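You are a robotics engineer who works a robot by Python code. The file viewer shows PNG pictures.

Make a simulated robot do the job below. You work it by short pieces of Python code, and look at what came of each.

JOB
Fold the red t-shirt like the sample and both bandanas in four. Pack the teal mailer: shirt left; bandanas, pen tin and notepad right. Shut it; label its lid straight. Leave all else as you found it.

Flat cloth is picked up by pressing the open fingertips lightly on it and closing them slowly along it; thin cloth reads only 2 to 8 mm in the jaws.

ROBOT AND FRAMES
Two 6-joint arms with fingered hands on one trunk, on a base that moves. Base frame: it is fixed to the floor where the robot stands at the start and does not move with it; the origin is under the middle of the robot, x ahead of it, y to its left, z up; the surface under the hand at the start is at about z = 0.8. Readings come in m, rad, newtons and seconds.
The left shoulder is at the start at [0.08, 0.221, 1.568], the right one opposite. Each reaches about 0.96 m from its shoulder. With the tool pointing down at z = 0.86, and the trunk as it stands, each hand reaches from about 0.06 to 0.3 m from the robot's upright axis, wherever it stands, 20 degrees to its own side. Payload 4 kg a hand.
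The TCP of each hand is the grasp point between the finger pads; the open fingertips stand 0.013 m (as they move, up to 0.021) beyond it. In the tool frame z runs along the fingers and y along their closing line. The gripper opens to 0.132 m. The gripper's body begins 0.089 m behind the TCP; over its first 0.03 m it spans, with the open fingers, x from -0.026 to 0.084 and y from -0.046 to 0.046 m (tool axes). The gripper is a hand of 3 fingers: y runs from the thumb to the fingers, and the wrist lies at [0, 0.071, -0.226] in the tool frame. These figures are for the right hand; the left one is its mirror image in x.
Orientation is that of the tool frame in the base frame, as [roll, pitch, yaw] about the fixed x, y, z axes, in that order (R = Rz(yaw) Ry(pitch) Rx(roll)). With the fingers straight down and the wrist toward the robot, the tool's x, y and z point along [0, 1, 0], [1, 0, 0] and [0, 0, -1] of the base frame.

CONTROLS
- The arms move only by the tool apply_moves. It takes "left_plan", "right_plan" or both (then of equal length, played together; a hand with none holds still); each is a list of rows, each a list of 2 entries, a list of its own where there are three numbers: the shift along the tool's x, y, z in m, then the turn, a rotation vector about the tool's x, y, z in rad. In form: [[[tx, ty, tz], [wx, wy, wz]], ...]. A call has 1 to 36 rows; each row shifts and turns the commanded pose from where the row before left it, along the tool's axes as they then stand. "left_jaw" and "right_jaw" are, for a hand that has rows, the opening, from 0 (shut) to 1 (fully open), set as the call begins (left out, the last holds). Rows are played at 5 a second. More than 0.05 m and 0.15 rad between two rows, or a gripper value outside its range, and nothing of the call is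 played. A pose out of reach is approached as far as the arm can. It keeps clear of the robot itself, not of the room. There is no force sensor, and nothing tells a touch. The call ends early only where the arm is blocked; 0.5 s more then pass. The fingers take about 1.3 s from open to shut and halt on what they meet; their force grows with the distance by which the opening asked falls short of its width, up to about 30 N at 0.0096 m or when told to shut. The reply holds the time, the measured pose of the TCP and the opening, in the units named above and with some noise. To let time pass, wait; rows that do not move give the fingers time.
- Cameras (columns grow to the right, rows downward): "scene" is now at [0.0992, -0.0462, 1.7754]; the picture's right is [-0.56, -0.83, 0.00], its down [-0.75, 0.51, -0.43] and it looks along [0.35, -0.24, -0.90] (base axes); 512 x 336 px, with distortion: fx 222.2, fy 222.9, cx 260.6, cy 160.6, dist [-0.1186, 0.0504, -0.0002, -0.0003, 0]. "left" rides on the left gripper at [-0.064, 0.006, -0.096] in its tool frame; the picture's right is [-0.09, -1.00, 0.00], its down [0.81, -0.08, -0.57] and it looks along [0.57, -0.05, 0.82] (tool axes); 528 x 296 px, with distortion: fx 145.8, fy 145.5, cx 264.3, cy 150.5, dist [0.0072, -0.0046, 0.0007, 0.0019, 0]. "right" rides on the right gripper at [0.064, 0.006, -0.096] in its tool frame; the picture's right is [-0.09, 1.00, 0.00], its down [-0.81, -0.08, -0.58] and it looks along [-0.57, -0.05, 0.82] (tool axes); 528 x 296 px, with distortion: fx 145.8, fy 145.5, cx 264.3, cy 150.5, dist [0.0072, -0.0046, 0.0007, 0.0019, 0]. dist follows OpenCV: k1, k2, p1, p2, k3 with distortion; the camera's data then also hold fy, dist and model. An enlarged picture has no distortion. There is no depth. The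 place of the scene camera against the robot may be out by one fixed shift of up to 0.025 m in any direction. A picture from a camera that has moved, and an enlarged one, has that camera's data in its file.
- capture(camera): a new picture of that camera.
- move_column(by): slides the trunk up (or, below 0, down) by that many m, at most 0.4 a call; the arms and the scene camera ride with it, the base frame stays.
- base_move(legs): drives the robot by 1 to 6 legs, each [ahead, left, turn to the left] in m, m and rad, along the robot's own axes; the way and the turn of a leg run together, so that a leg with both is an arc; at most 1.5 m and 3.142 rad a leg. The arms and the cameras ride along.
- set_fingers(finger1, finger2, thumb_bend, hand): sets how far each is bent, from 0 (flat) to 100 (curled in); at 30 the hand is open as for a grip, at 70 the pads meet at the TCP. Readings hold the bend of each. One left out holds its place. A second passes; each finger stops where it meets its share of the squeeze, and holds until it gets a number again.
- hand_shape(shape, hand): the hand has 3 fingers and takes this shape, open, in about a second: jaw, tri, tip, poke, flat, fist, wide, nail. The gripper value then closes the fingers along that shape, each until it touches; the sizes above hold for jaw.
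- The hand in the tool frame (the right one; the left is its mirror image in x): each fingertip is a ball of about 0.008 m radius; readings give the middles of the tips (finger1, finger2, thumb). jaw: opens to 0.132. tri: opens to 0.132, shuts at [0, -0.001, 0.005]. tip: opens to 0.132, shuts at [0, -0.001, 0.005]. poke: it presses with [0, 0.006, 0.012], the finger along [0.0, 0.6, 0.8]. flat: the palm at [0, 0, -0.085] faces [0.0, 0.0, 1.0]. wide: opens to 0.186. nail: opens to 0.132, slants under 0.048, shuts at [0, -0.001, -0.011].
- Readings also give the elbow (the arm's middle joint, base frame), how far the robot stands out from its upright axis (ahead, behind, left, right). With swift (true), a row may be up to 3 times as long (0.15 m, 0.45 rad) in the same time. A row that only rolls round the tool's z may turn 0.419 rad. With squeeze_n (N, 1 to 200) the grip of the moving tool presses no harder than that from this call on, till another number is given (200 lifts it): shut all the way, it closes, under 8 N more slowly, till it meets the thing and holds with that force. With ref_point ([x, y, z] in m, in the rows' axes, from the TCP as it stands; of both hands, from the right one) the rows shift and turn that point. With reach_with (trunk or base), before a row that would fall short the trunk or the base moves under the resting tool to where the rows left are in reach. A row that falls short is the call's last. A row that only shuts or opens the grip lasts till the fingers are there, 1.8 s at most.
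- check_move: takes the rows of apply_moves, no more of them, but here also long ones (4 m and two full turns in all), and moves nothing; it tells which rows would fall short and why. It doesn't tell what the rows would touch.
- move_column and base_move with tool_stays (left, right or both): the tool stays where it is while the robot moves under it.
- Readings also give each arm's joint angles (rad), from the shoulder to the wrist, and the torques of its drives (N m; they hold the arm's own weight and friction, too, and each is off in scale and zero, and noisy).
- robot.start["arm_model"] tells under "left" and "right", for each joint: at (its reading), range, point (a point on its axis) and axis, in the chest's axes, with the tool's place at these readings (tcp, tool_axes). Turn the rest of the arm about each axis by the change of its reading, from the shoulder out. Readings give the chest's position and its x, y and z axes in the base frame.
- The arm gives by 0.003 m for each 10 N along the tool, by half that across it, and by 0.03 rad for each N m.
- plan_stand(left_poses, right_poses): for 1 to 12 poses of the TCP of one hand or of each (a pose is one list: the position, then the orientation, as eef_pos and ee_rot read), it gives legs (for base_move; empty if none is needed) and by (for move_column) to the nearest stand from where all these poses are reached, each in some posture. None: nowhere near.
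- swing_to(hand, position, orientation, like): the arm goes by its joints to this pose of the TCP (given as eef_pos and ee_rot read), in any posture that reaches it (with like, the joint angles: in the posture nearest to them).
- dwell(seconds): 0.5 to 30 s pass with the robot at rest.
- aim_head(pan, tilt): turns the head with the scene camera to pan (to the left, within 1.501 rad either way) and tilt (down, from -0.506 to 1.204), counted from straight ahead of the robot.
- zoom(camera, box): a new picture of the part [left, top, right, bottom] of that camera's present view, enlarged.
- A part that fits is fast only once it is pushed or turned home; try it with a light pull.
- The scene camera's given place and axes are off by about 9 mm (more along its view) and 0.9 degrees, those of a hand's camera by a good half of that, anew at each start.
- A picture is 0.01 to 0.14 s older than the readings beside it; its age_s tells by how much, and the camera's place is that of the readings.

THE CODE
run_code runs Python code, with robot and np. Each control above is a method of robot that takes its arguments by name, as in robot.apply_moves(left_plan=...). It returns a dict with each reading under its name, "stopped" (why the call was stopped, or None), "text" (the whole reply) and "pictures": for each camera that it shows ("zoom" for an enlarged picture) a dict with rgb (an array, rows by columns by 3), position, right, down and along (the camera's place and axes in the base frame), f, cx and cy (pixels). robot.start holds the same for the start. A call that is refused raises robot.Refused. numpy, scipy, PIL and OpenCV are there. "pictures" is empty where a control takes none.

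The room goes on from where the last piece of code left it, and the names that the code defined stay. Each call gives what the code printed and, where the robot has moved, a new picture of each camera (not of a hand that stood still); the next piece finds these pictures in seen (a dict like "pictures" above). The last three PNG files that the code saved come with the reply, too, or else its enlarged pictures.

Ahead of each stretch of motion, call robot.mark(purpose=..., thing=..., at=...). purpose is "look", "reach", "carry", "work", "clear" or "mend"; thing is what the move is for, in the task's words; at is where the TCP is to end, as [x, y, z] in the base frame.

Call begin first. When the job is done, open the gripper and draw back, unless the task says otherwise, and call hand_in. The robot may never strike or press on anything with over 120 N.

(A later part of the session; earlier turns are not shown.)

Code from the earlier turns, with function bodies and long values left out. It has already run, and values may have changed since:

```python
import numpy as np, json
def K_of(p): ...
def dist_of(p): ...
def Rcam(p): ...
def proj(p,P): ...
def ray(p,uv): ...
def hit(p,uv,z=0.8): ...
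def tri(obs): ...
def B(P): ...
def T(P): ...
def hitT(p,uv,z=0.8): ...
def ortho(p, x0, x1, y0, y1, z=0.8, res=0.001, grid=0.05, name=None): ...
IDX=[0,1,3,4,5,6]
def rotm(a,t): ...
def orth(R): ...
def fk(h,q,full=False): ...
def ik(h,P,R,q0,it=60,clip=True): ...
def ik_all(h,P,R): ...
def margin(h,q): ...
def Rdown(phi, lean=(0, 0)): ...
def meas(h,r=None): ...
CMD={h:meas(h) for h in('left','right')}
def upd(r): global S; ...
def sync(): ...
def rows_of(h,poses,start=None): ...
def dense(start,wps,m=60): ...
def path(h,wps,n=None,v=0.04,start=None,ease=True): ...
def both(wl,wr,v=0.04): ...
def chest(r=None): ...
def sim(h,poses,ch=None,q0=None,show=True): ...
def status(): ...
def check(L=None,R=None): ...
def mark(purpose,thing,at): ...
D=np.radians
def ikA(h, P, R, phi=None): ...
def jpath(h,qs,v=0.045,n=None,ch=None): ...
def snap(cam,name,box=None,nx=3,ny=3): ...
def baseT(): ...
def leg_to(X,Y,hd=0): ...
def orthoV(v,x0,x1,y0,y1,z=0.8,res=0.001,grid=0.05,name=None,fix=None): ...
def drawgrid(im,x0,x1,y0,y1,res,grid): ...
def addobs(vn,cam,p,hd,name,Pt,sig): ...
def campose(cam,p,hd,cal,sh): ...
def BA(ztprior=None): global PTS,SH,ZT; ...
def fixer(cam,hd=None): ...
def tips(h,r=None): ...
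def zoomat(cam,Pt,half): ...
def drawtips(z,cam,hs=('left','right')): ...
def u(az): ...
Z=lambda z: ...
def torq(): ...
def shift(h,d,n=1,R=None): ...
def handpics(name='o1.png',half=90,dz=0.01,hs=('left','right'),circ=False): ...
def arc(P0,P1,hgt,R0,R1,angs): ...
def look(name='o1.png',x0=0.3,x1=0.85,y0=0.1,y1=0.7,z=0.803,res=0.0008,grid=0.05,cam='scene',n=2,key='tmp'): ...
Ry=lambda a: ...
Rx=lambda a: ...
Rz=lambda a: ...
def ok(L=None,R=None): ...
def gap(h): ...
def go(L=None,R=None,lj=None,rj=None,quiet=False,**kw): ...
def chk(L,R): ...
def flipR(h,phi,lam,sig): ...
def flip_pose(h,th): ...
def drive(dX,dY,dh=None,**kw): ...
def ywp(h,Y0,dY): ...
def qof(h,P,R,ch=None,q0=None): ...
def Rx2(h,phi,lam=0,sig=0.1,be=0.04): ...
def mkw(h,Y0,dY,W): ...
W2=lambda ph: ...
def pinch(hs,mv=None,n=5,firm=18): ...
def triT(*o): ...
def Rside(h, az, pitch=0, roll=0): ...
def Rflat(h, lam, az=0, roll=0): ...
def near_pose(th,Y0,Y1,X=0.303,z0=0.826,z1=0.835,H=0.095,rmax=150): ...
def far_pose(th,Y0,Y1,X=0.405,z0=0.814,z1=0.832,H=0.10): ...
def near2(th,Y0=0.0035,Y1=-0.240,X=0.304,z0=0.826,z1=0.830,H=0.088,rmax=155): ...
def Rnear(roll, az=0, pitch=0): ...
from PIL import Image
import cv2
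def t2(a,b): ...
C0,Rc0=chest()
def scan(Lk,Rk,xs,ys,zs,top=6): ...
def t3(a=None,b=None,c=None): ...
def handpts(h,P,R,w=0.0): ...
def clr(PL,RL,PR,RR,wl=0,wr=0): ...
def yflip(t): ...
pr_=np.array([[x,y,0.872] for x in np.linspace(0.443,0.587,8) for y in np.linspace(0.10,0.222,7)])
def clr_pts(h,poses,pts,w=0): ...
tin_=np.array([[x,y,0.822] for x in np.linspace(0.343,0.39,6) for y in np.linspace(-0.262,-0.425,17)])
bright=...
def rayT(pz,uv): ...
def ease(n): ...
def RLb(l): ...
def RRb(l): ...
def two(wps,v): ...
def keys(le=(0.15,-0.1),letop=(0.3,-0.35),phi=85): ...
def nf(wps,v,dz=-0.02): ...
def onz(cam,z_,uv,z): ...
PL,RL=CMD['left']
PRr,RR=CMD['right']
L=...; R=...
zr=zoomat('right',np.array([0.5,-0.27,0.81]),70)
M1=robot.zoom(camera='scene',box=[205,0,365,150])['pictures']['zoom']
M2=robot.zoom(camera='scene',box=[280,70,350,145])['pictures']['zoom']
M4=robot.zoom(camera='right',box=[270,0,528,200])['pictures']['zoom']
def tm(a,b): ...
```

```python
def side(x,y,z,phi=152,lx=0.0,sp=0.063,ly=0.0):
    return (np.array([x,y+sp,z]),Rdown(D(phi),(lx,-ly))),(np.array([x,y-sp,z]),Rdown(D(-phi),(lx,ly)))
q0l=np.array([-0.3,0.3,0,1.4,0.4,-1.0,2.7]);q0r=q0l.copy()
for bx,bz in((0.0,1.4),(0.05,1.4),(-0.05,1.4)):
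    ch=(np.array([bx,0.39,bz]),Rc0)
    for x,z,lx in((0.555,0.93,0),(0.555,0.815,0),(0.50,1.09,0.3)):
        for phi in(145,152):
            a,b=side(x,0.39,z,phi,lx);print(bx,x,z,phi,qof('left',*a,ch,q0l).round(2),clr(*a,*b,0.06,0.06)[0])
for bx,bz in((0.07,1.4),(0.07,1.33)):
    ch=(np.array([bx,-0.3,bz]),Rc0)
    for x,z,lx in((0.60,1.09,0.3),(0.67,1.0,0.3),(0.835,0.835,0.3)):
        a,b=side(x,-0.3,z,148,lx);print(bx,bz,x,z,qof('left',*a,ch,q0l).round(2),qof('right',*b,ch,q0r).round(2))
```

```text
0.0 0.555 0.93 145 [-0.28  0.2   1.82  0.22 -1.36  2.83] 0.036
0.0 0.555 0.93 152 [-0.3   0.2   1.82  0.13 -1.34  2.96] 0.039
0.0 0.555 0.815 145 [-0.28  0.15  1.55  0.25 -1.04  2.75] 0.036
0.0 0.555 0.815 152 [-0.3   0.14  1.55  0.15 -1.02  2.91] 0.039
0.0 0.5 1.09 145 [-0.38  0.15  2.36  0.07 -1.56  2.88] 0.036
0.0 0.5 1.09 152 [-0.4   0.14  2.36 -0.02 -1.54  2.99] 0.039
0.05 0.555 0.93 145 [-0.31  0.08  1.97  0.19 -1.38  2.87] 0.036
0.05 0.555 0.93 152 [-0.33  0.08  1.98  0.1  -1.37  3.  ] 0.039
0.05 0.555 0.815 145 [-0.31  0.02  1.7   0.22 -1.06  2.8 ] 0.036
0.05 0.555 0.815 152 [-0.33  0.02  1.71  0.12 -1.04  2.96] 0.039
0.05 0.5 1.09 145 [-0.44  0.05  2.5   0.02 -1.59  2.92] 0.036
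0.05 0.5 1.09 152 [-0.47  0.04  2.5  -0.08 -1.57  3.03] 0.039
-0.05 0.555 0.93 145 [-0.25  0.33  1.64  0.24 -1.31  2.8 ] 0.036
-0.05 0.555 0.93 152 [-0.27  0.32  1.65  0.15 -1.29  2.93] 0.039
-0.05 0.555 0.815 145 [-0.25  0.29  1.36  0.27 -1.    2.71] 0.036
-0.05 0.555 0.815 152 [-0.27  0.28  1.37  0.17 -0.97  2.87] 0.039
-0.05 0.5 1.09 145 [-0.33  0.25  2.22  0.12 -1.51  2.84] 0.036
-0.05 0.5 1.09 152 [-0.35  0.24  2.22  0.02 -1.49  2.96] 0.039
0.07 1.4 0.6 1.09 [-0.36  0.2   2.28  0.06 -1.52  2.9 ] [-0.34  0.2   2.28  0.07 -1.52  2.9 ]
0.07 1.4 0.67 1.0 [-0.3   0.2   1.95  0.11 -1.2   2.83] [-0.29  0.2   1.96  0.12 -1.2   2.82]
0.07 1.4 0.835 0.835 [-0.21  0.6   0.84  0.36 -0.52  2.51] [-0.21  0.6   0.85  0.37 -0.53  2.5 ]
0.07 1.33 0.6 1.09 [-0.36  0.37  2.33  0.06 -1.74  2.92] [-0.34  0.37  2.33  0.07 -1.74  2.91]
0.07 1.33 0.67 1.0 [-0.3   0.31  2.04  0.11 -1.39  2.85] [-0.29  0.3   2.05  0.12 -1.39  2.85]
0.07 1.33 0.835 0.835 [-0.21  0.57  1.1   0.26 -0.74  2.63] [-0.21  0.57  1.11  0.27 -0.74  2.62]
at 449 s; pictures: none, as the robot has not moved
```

```python
def sq(x,y,z,phi,lam,sig,sp=0.063):
    RLq=rotm([0,1,0],-D(lam))@rotm([1,0,0],-sig)@Rdown(D(phi));RRq=rotm([0,1,0],-D(lam))@rotm([1,0,0],sig)@Rdown(D(-phi))
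    return (np.array([x,y+sp,z]),RLq),(np.array([x,y-sp,z]),RRq)
a,b=sq(0.555,0.39,0.815,0,0,0.3);print(a[1][:,2],b[1][:,2])
for bx,bz in((0.07,1.4),(0.07,1.47),(0.07,1.54),(0.0,1.4),(0.0,1.47),(-0.05,1.4)):
    ch=(np.array([bx,0.39,bz]),Rc0)
    out=[]
    for phi,sig,q7 in((0,0.3,0.3),(15,0.3,0.5),(-180,0.15,-2.7)):
        a,b=sq(0.555,0.39,0.815,phi,-3,sig)
        C,Rc=ch;q,e=ik('left',Rc.T@(a[0]-C),Rc.T@a[1],np.array([-0.2,0.3,0,1.3,0.3,-1.5,q7]),clip=False)
        out.append((phi,q[IDX].round(2).tolist(),round(e,3),clr(*a,*b,0.06,0.06)[0]))
    print(bx,bz,*out,sep='\n   ')
```

```text
[ 0.    -0.296 -0.955] [ 0.     0.296 -0.955]
0.07
   1.4
   (0, [-0.19, 0.33, 1.26, 0.47, -2.27, 0.26], np.float64(0.0), np.float64(0.018))
   (15, [-0.15, 0.31, 1.27, 0.64, -2.21, 0.54], np.float64(0.0), np.float64(0.025))
   (-180, [-0.35, -0.03, 1.75, -0.11, -1.08, -2.72], np.float64(0.0), np.float64(0.068))
0.07
   1.47
   (0, [-0.19, 0.38, 0.98, 0.4, -2.05, 0.14], np.float64(0.0), np.float64(0.018))
   (15, [-0.15, 0.36, 0.98, 0.56, -2.02, 0.39], np.float64(0.0), np.float64(0.025))
   (-180, [-0.35, -0.02, 1.54, -0.13, -0.88, -2.69], np.float64(0.0), np.float64(0.068))
0.07
   1.54
   (0, [-0.19, 0.57, 0.42, 0.36, -1.72, 0.0], np.float64(0.0), np.float64(0.018))
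   (15, [-0.15, 0.56, 0.43, 0.51, -1.7, 0.2], np.float64(0.0), np.float64(0.025))
   (-180, [-0.35, 0.04, 1.27, -0.16, -0.66, -2.65], np.float64(0.0), np.float64(0.068))
0.0
   1.4
   (0, [-0.16, 0.57, 0.88, 0.41, -2.15, 0.16], np.float64(0.0), np.float64(0.018))
   (15, [-0.13, 0.55, 0.89, 0.58, -2.11, 0.43], np.float64(0.0), np.float64(0.025))
   (-180, [-0.29, 0.15, 1.54, -0.07, -1.04, -2.78], np.float64(0.0), np.float64(0.068))
0.0
   1.47
   (0, [-0.16, 0.81, 0.21, 0.35, -1.75, -0.01], np.float64(0.001), np.float64(0.018))
   (15, [-0.13, 0.77, 0.26, 0.5, -1.75, 0.21], np.float64(0.0), np.float64(0.025))
   (-180, [-0.29, 0.17, 1.32, -0.09, -0.83, -2.76], np.float64(0.0), np.float64(0.068))
-0.05
   1.4
   (0, [-0.15, 0.93, 0.21, 0.35, -1.86, 0.02], np.float64(0.001), np.float64(0.018))
   (15, [-0.12, 0.92, 0.21, 0.5, -1.84, 0.24], np.float64(0.0), np.float64(0.025))
   (-180, [-0.26, 0.29, 1.36, -0.06, -0.99, -2.81], np.float64(0.0), np.float64(0.068))
at 449 s; pictures: none, as the robot has not moved
```

```python
for bx,bz in((-0.15,1.4),(-0.12,1.45)):
    ch=(np.array([bx,0.39,bz]),Rc0)
    for x,z,lx in((0.555,0.815,-0.05),(0.555,0.93,0),(0.55,1.09,0.3),(0.55,1.09,0.6)):
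        print(bx,bz,x,z,lx,[(ly,qof('left',*side(x,0.39,z,160,lx,ly=ly)[0],ch,q0l)[[2,4,5]].round(2).tolist()) for ly in(-0.1,0,0.15,0.3)])
a,b=side(0.555,0.39,0.815,160,0,ly=0.1);print(clr(*a,*b,0.06,0.06))
```

```text
-0.15 1.4 0.555 0.815 -0.05 [(-0.1, [0.76, -0.81, 3.04]), (0, [0.8, -0.81, 2.98]), (0.15, [0.83, -0.79, 2.87]), (0.3, [0.81, -0.78, 2.75])]
-0.15 1.4 0.555 0.93 0 [(-0.1, [1.21, -1.14, 3.04]), (0, [1.23, -1.13, 3.02]), (0.15, [1.26, -1.1, 2.99]), (0.3, [1.26, -1.06, 2.96])]
-0.15 1.4 0.55 1.09 0.3 [(-0.1, [1.7, -1.3, 3.0]), (0, [1.72, -1.28, 3.02]), (0.15, [1.74, -1.24, 3.05]), (0.3, [1.75, -1.18, 3.06])]
-0.15 1.4 0.55 1.09 0.6 [(-0.1, [1.84, -0.97, 3.0]), (0, [1.86, -0.95, 3.0]), (0.15, [1.87, -0.9, 3.0]), (0.3, [1.87, -0.85, 2.98])]
-0.12 1.45 0.555 0.815 -0.05 [(-0.1, [0.73, -0.71, 3.07]), (0, [0.77, -0.7, 2.98]), (0.15, [0.79, -0.69, 2.84]), (0.3, [0.77, -0.69, 2.67])]
-0.12 1.45 0.555 0.93 0 [(-0.1, [1.24, -1.07, 3.05]), (0, [1.26, -1.05, 3.03]), (0.15, [1.28, -1.02, 2.98]), (0.3, [1.28, -0.98, 2.92])]
-0.12 1.45 0.55 1.09 0.3 [(-0.1, [1.76, -1.22, 3.03]), (0, [1.78, -1.2, 3.03]), (0.15, [1.8, -1.16, 3.04]), (0.3, [1.8, -1.1, 3.04])]
-0.12 1.45 0.55 1.09 0.6 [(-0.1, [1.87, -0.88, 3.05]), (0, [1.89, -0.85, 3.04]), (0.15, [1.9, -0.79, 3.01]), (0.3, [1.89, -0.74, 2.96])]
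(np.float64(0.06), 36, 36)
at 449 s; pictures: none, as the robot has not moved
```

```python
bx,by,_=baseT()
def relp(x,y,z):return np.array([bx+x,by+y,z])
wl=[(relp(0.62,0.04,0.925),Rdown(D(55),(0.35,-0.1))),(relp(0.59,0.10,0.925),Rdown(D(0),(0.72,-0.2))),(relp(0.57,0.14,0.925),Rdown(D(-55),(0.55,-0.3))),(relp(0.56,0.155,0.925),Rdown(D(-110),(0.2,-0.3)))]
wr=[(relp(0.55,-0.155,0.925),Rdown(D(55),(0.55,0.3))),(relp(0.56,-0.155,0.925),Rdown(D(110),(0.2,0.3)))]
L,R=both(wl,wr,v=0.045)
ql=sim('left',L);qr=sim('right',R);print(np.abs(ql[:,5]).max(),np.abs(qr[:,5]).max(),min(clr(*a,*b,0.03,0.03)[0] for a,b in zip(L,R)),min(handpts('left',*a)[0][:,2].min() for a in L))
print(ok(L,R))
for bxx,byy,ks in((0.0,0.39,((0.56,0.8175,-178,-6),(0.55,0.93,-178,0),(0.52,1.09,-176,15))),(0.07,-0.30,((0.60,1.09,-176,15),(0.67,1.0,-174,15),(0.835,0.84,-165,15)))):
    ch=(np.array([bxx,byy,1.4]),Rc0)
    for x,z,phi,lam in ks:
        a,b=sq(x,byy,z,phi,lam,0.14);print(x,z,qof('left',*a,ch,np.array([-0.2,0.3,0,1.3,0,-1.0,-2.7])).round(2),clr(*a,*b,0.05,0.05)[0])
```

```text
left n 28 err 0.0000 margin 0.02 q_end [-0.149  0.147  1.881 -0.427 -1.655 -1.785]
right n 28 err 0.0000 margin 0.07 q_end [-0.158  0.149  1.877 -0.428 -1.656 -1.778]
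1.9860056456860038 1.9415436752416608 0.093 0.9053390305138743
True
0.56 0.8175 [-0.29  0.2   1.5  -0.09 -1.11 -2.75] 0.066
0.55 0.93 [-0.31  0.17  1.86 -0.12 -1.33 -2.76] 0.066
0.52 1.09 [-0.4   0.19  2.3  -0.26 -1.56 -2.76] 0.065
0.6 1.09 [-0.39  0.21  2.27 -0.25 -1.55 -2.77] 0.065
0.67 1.0 [-0.33  0.21  1.95 -0.24 -1.23 -2.7 ] 0.064
0.835 0.84 [-0.25  0.62  0.84 -0.47 -0.6  -2.3 ] 0.043
at 449 s; pictures: scene
```

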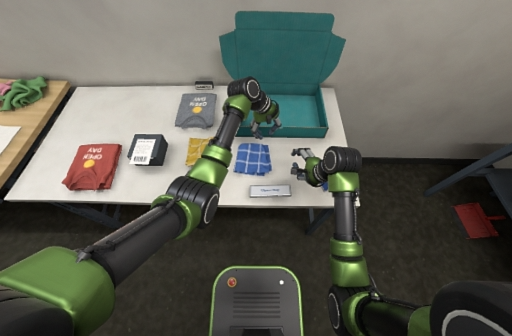

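```python
wl=[(relp(0.62,0.04,0.925),Rdown(D(55),(0.45,-0.1))),(relp(0.59,0.10,0.925),Rdown(D(0),(0.82,-0.2))),(relp(0.57,0.14,0.925),Rdown(D(-55),(0.65,-0.3))),(relp(0.56,0.155,0.925),Rdown(D(-110),(0.2,-0.3)))]
wr=[(relp(0.55,-0.155,0.925),Rdown(D(55),(0.62,0.3))),(relp(0.56,-0.155,0.925),Rdown(D(110),(0.2,0.3)))]
L,R=both(wl,wr,v=0.045)
mark('reach','red t-shirt',[0.56,0.45,0.83])
if ok(L,R):
    go(L,R,lj=0.05/0.132,rj=0.05/0.132)
    M5=robot.zoom(camera='scene',box=[205,0,365,150])['pictures']['zoom'];bright(M5,'o2.png',1.25)
    look('o3.png',0.58,0.92,-0.62,-0.15,z=0.872,res=0.0005)
    drive(0.0-bx,0.39-by)
    look('o1.png',0.32,0.62,0.24,0.54,z=0.815,res=0.0004)
```

```text
left P [0.4678, -0.1308, 0.9262] dP(mm) [-0.5 -2.5  1.2] dR [-0.001  0.004  0.001] w 0.0501 q [-0.154  0.143  1.897 -0.429 -1.665 -1.787]
right P [0.4702, -0.4358, 0.9228] dP(mm) [ 1.9  2.6 -2.2] dR [ 0.005 -0.002  0.   ] w 0.0497 q [-0.168  0.143  1.887 -0.429 -1.658 -1.768]
t 454.9 stopped None chest [-0.089 -0.286  1.399]
base [-0.     0.403 -0.008] None
at 459 s; pictures: scene, right, left, o2.png, o3.png, o1.png
```

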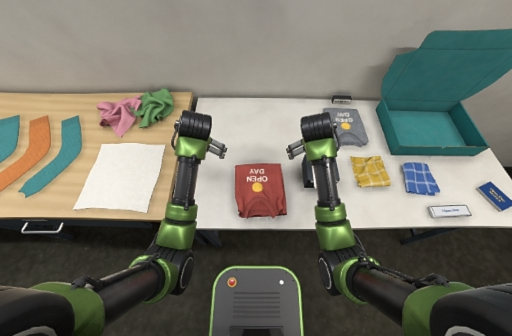

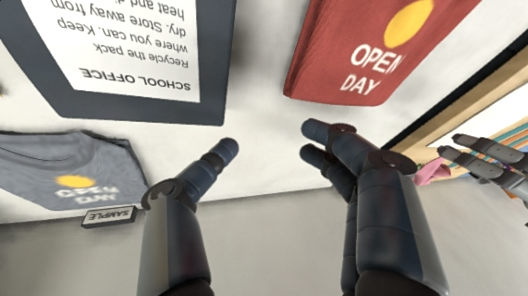

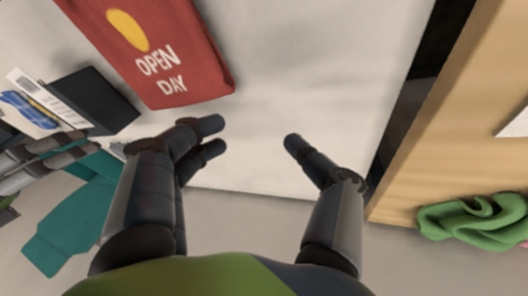

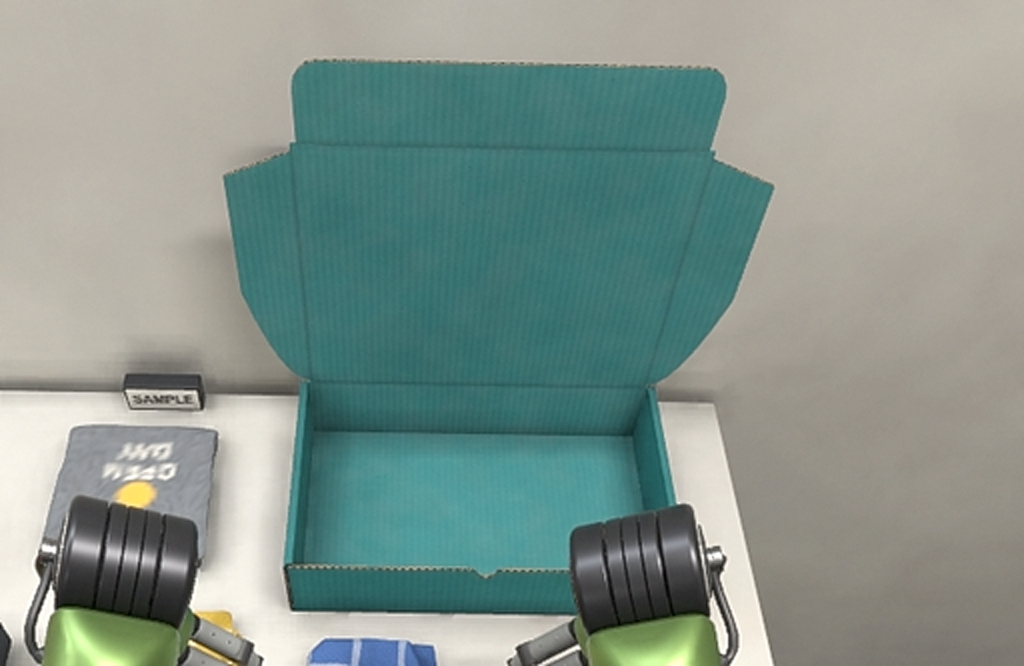

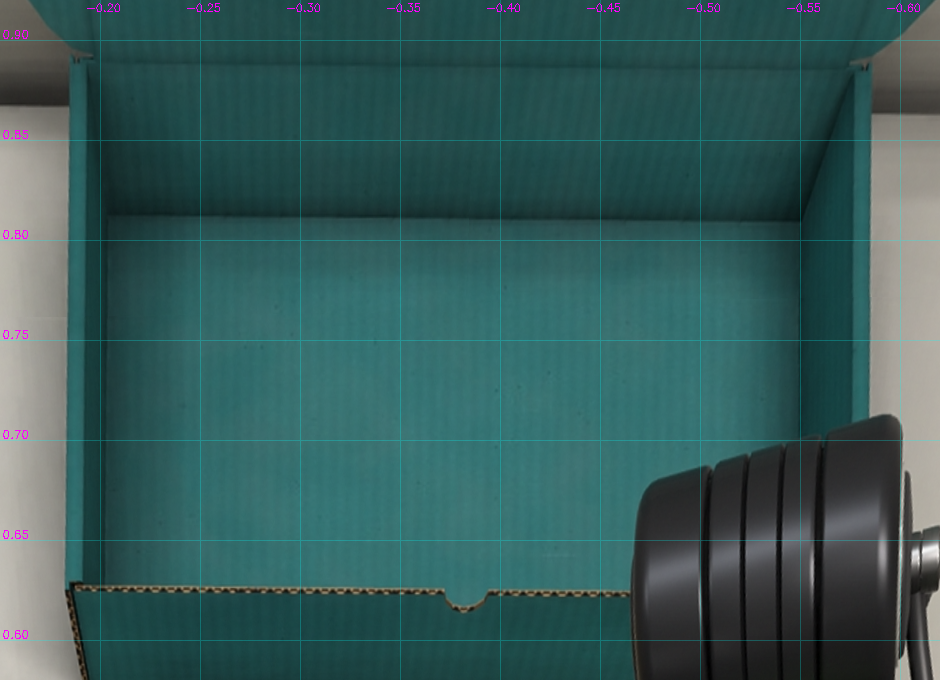

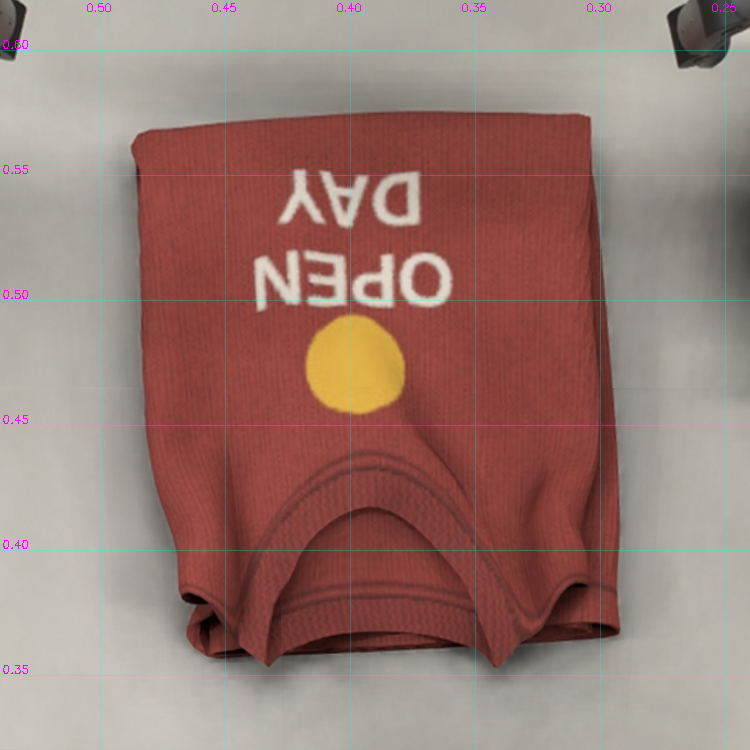

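```python
zr=zoomat('right',np.array([0.54,0.31,0.81]),50);zl=zoomat('left',np.array([0.54,0.48,0.81]),50);zs=zoomat('scene',np.array([0.55,0.395,0.81]),36)
bright(zr,'o1.png',1.3);bright(zl,'o2.png',1.3);bright(zs,'o3.png',1.2)
```

```text
at 459 s; pictures: o1.png, o2.png, o3.png
```

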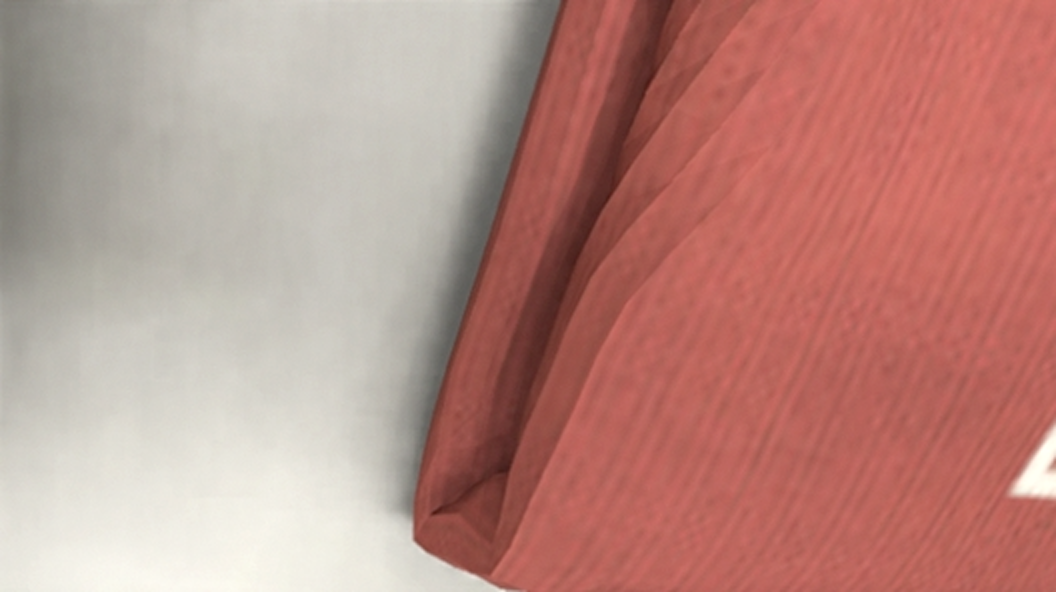

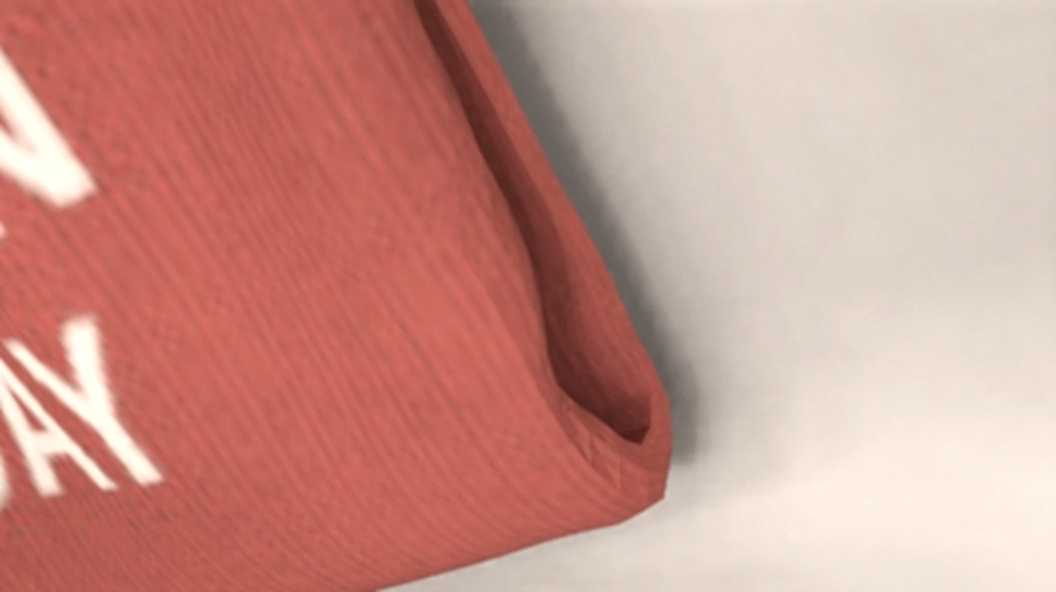

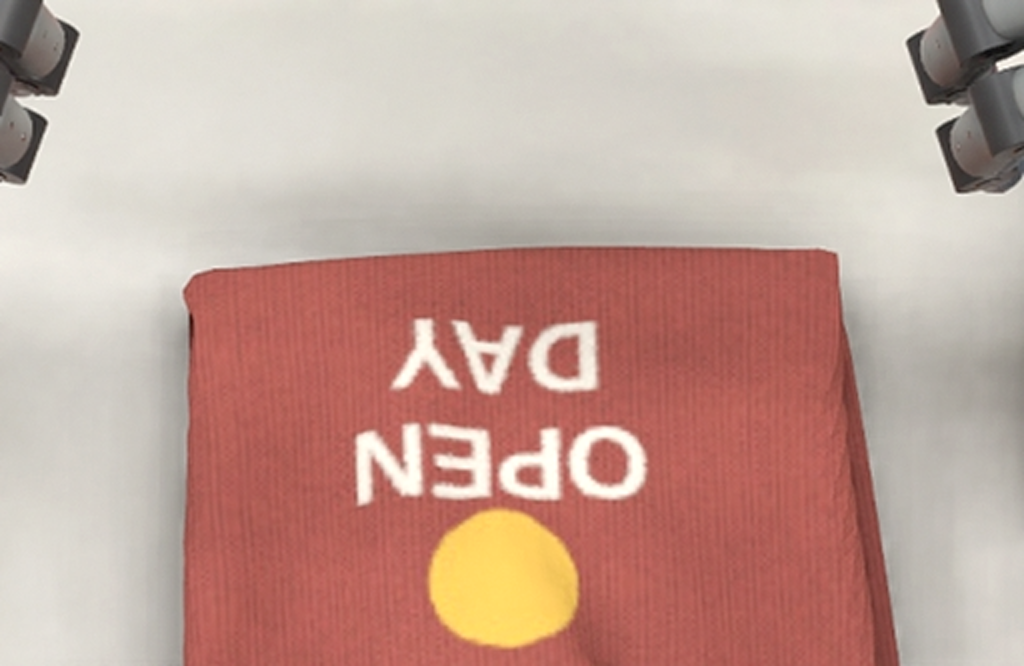

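```python
a,b=sq(0.549,0.395,0.818,-178,-5,0.13,sp=0.058);PSL,RSL=a;PSR,RSR=b;PSR=PSR+[0.004,0,0]
mark('reach','red t-shirt',PSL)
L,R=both([(np.array([0.555,0.50,0.905]),Rdown(D(-150),(0.05,-0.2))),(PSL+Z(0.035),RSL)],[(np.array([0.555,0.295,0.905]),Rdown(D(150),(0.05,0.2))),(PSR+Z(0.035),RSR)],v=0.04)
sim('left',L+[(PSL,RSL)]);sim('right',R+[(PSR,RSR)]);print(min(clr(*a,*b,0.05,0.05)[0] for a,b in zip(L,R)),clr_pts('right',R+[(PSR,RSR)],pr_,0.05))
if ok(L,R):
    go(L,R);print(tips('left'),tips('right'))
    zl=zoomat('left',PSL,110);zr=zoomat('right',PSR,110)
    for z_,c,P_ in((zl,'left',PSL),(zr,'right',PSR)):
        im=np.ascontiguousarray(z_['rgb']).copy();pz=fixer(c)(z_)
        for t in tips(c):
            for zz,col in((0.80,(0,0,255)),(0.824,(0,255,0))):
                uu,vv=proj(pz,B([t[0],t[1],zz]))[0];cv2.circle(im,(int(uu),int(vv)),3,col,-1)
        Image.fromarray(cv2.resize(im,None,fx=2,fy=2)).save('o1.png' if c=='left' else 'o2.png')
```

```text
left n 11 err 0.0000 margin 0.29 q_end [-0.329  0.161  1.554 -0.131 -1.112 -2.697]
right n 11 err 0.0000 margin 0.24 q_end [-0.297  0.165  1.55  -0.1   -1.105 -2.751]
0.054 0.031
left P [0.5495, 0.4521, 0.8526] dP(mm) [ 0.5 -0.9 -0.4] dR [-0.002 -0.003 -0.   ] w 0.0501 q [-0.332  0.162  1.663 -0.129 -1.218 -2.709]
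right P [0.556, 0.3401, 0.8503] dP(mm) [ 3.   3.1 -2.7] dR [-0.005  0.001  0.   ] w 0.0497 q [-0.307  0.176  1.637 -0.105 -1.204 -2.752]
t 461.5 stopped None chest [0.003 0.405 1.399]
[[0.515 0.462 0.849]
 [0.517 0.438 0.852]
 [0.583 0.453 0.845]] [[0.522 0.33  0.846]
 [0.524 0.354 0.85 ]
 [0.59  0.339 0.843]]
at 461 s; pictures: scene, right, left, o1.png, o2.png
```

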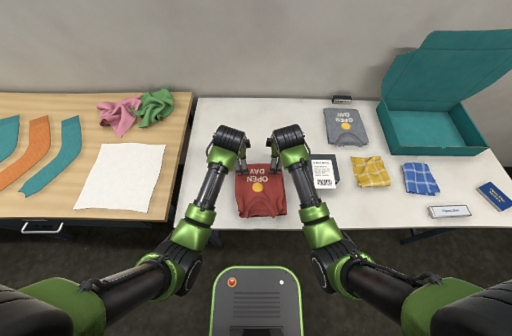

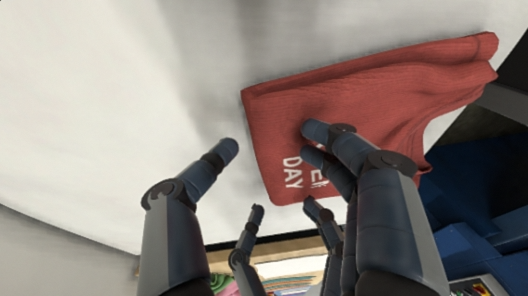

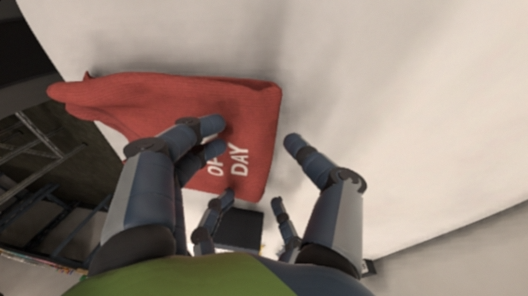

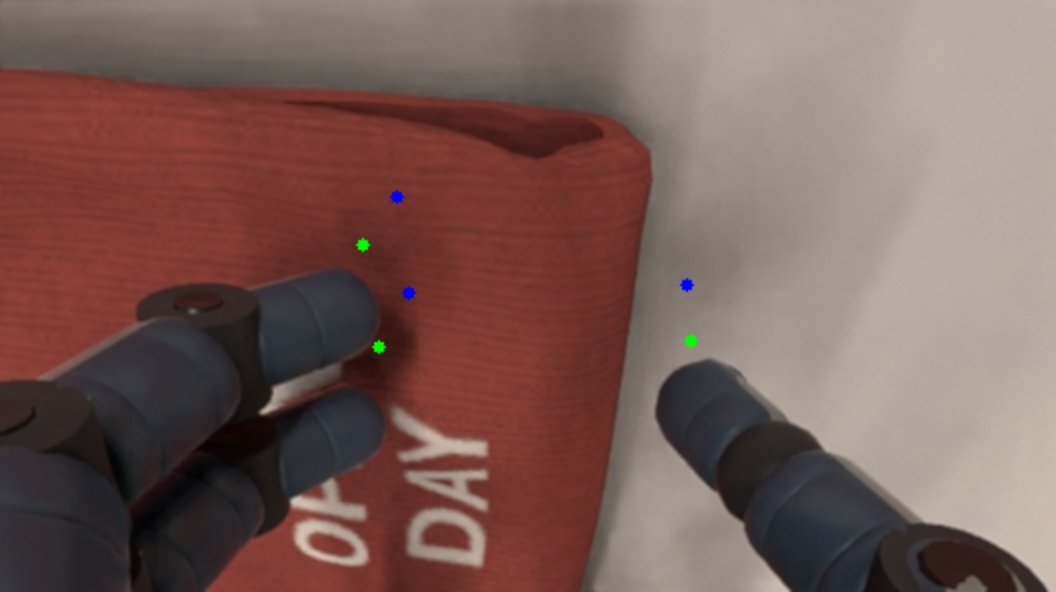

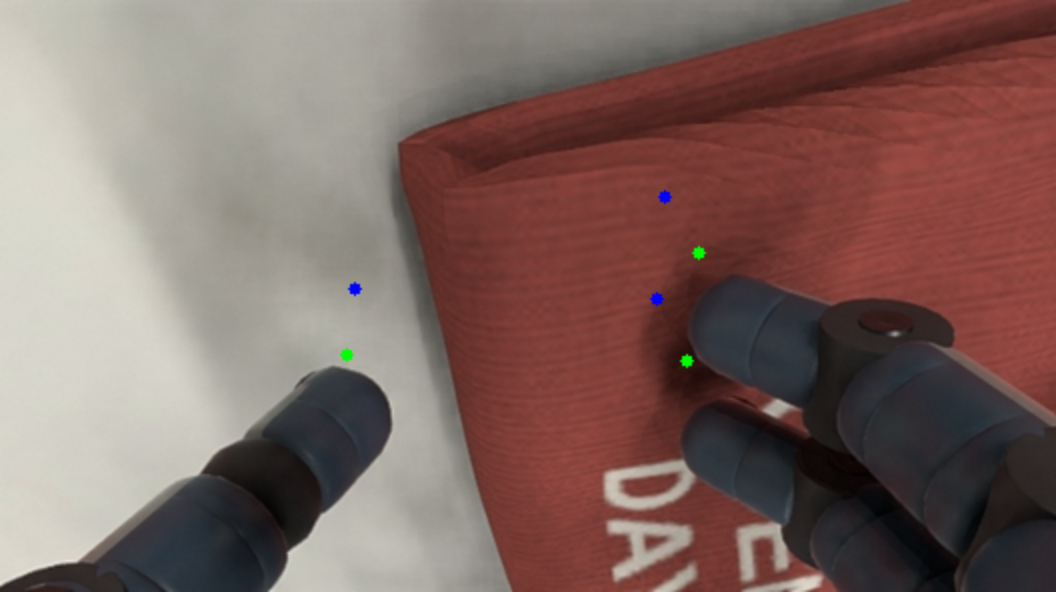

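```python
L,R=both([(np.array([0.548,0.453,0.8175]),RSL)],[(np.array([0.5475,0.335,0.8195]),RSR)],v=0.012)
go(L,R,quiet=True);print(tips('left'),tips('right'))
pinch(['left','right'],mv={'left':[0,0,0.002],'right':[0,0,0.002]},n=8,firm=28)
print(tips('left'),tips('right'))
zl=zoomat('left',PSL,110);zr=zoomat('right',PSR,110);bright(zl,'o1.png',1.4);bright(zr,'o2.png',1.4)
```

```text
[[0.512 0.463 0.816]
 [0.514 0.439 0.82 ]
 [0.58  0.454 0.813]] [[0.517 0.328 0.816]
 [0.517 0.352 0.819]
 [0.583 0.338 0.812]]
slow [array([29.2, 21.1]), array([24.1, 19.5])]
firm [array([20.4, 17.7]), array([20.4, 17.3])]
[[0.536 0.463 0.817]
 [0.54  0.439 0.818]
 [0.557 0.452 0.817]] [[0.533 0.328 0.817]
 [0.537 0.353 0.818]
 [0.554 0.339 0.817]]
at 467 s; pictures: scene, right, left, o1.png, o2.png
```

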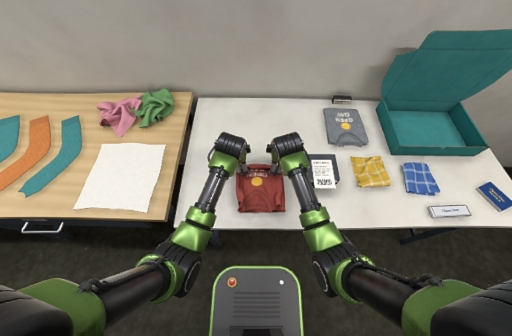

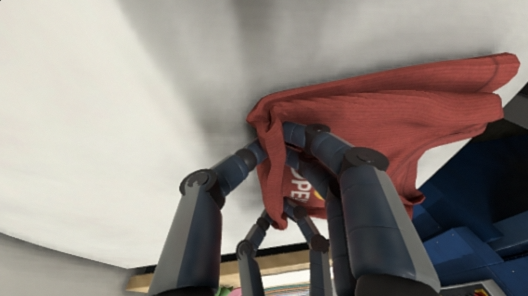

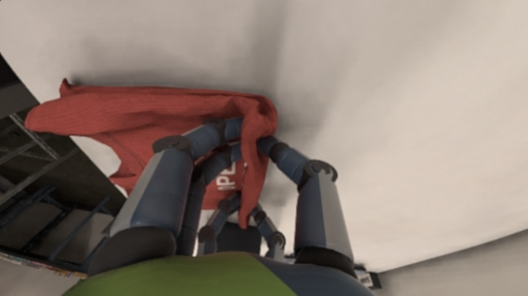

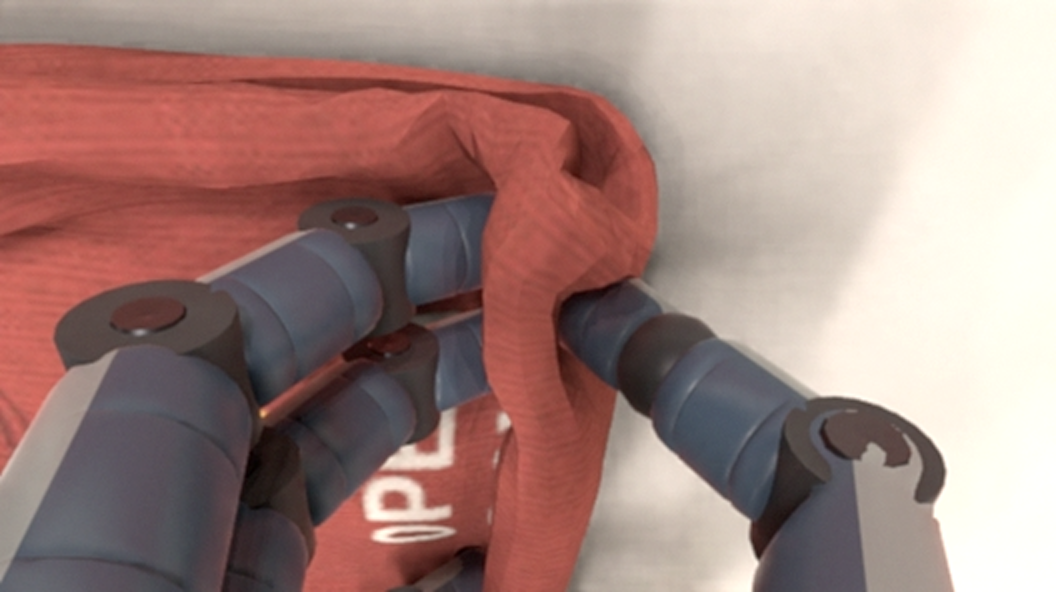

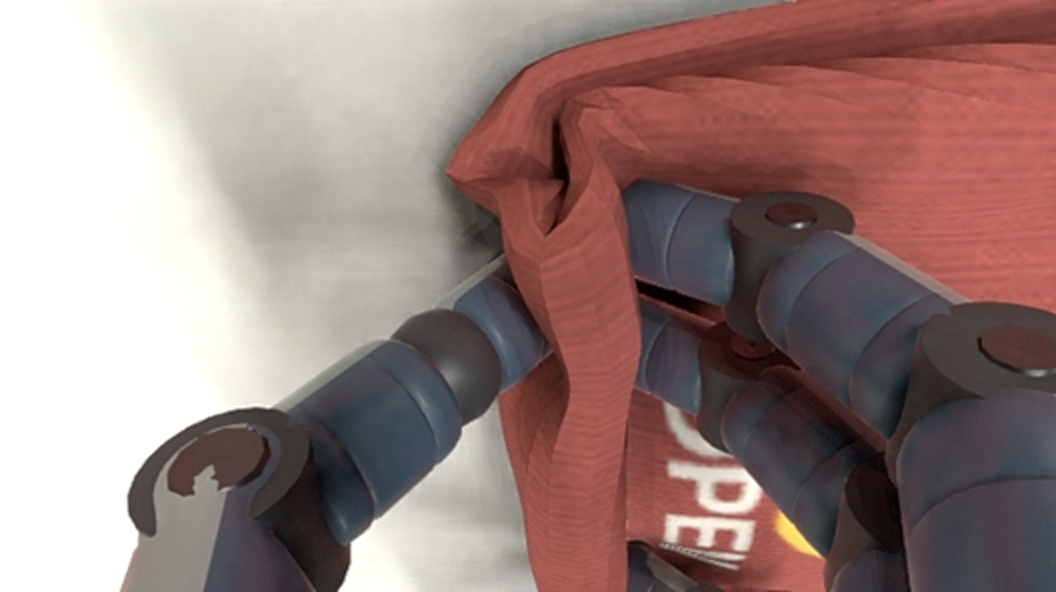

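```python
def sqp(wps,v,y=0.394,sp=0.059):
    ks=[sq(x,y,z,phi,lam,0.13,sp=sp) for x,z,phi,lam in wps]
    return both([a for a,b in ks],[b for a,b in ks],v=v)
L,R=sqp([(0.535,0.89,-178,0),(0.515,0.99,-178,8),(0.535,1.11,-177,15)],0.02)
sim('left',L);sim('right',R)
mark('carry','red t-shirt',[0.835,-0.24,0.84])
if ok(L,R):
    go(L,R);print(gap('left'),gap('right'))
    zs=zoomat('scene',np.array([0.52,0.395,0.98]),55);bright(zs,'o1.png',1.2)
    zl=zoomat('left',np.array([0.53,0.42,0.97]),90);zr=zoomat('right',np.array([0.53,0.37,0.97]),90);bright(zl,'o2.png',1.3);bright(zr,'o3.png',1.3)
```

```text
left n 17 err 0.0000 margin 0.22 q_end [-0.417  0.268  2.273 -0.282 -1.608 -2.78 ]
right n 17 err 0.0000 margin 0.18 q_end [-0.365  0.256  2.292 -0.224 -1.604 -2.818]
left P [0.537, 0.4535, 1.1077] dP(mm) [ 2.   0.5 -2.3] dR [-0.003  0.003 -0.004] w 0.0049 q [-0.414  0.258  2.286 -0.274 -1.607 -2.784]
right P [0.5369, 0.3385, 1.1065] dP(mm) [ 1.9  3.5 -3.5] dR [-0.001  0.003  0.001] w 0.0039 q [-0.382  0.25   2.293 -0.239 -1.6   -2.812]
t 470.9 stopped None chest [0.004 0.407 1.399]
[20.2 17.6] [20.6 18. ]
at 472 s; pictures: scene, right, left, o1.png, o2.png, o3.png
```

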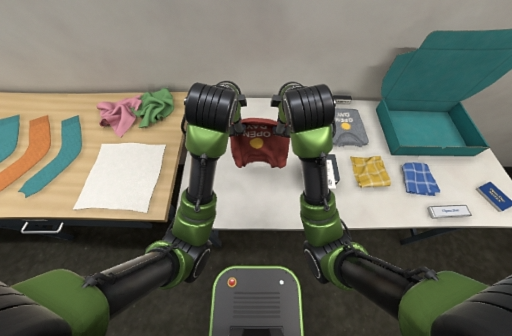

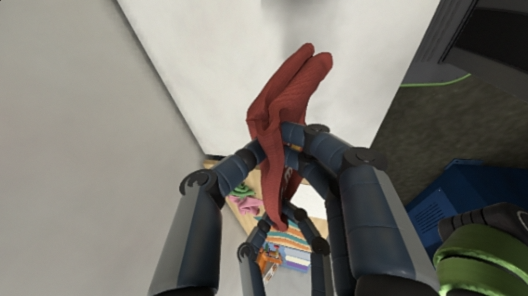

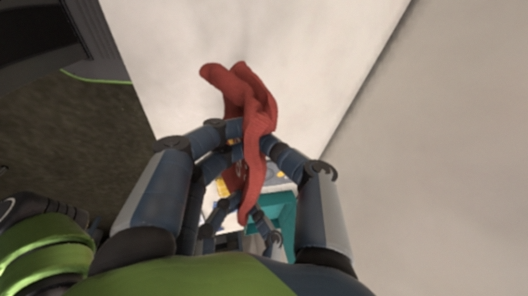

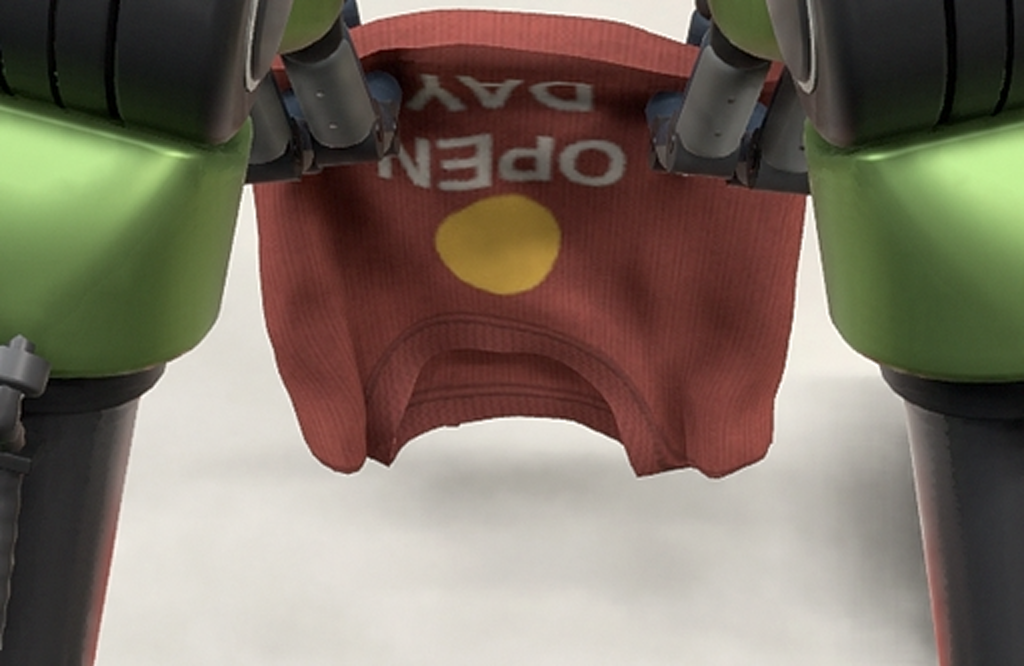

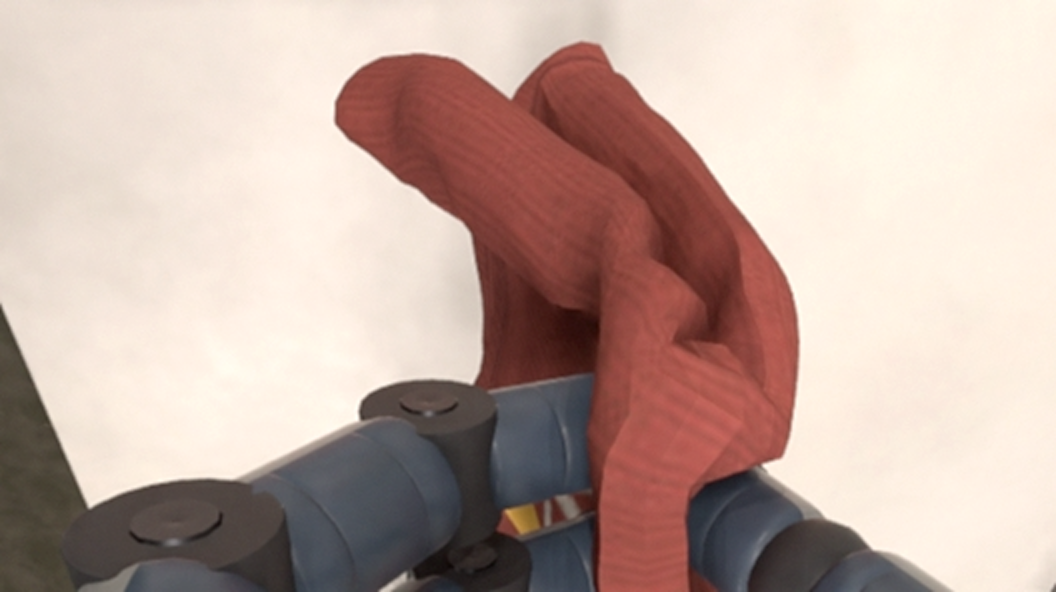

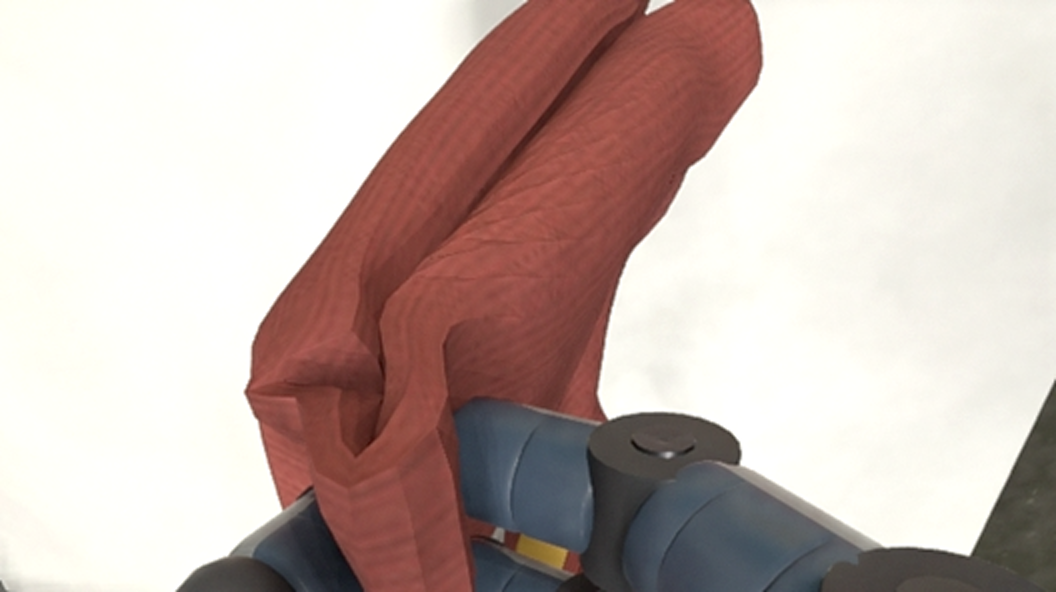

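```python
L,R=sqp([(0.545,1.128,-177,16)],0.015);go(L,R,quiet=True)
bx,by,_=baseT();drive(0.05-bx,-0.293-by);status();print(gap('left'),gap('right'))
zs=zoomat('scene',np.array([0.62,-0.3,0.95]),70);bright(zs,'o1.png',1.2)
zl=zoomat('left',np.array([0.60,-0.24,0.95]),110);zr=zoomat('right',np.array([0.60,-0.36,0.95]),110);bright(zl,'o2.png',1.3);bright(zr,'o3.png',1.3)
```

```text
base [ 0.054 -0.276 -0.003] None
left P [0.5966, -0.2266, 1.1275] dP(mm) [ 2.3 -0.9 -1.4] dR [0. 0. 0.] w 0.0049 q [-0.407  0.311  2.278 -0.272 -1.634 -2.801]
right P [0.598, -0.3403, 1.1253] dP(mm) [ 0.9  4.1 -2.6] dR [0. 0. 0.] w 0.0039 q [-0.375  0.302  2.286 -0.236 -1.628 -2.827]
t 477.8 stopped None chest [ 0.054 -0.278  1.399]
[20.2 17.6] [20.6 18. ]
at 479 s; pictures: scene, right, left, o1.png, o2.png, o3.png
```

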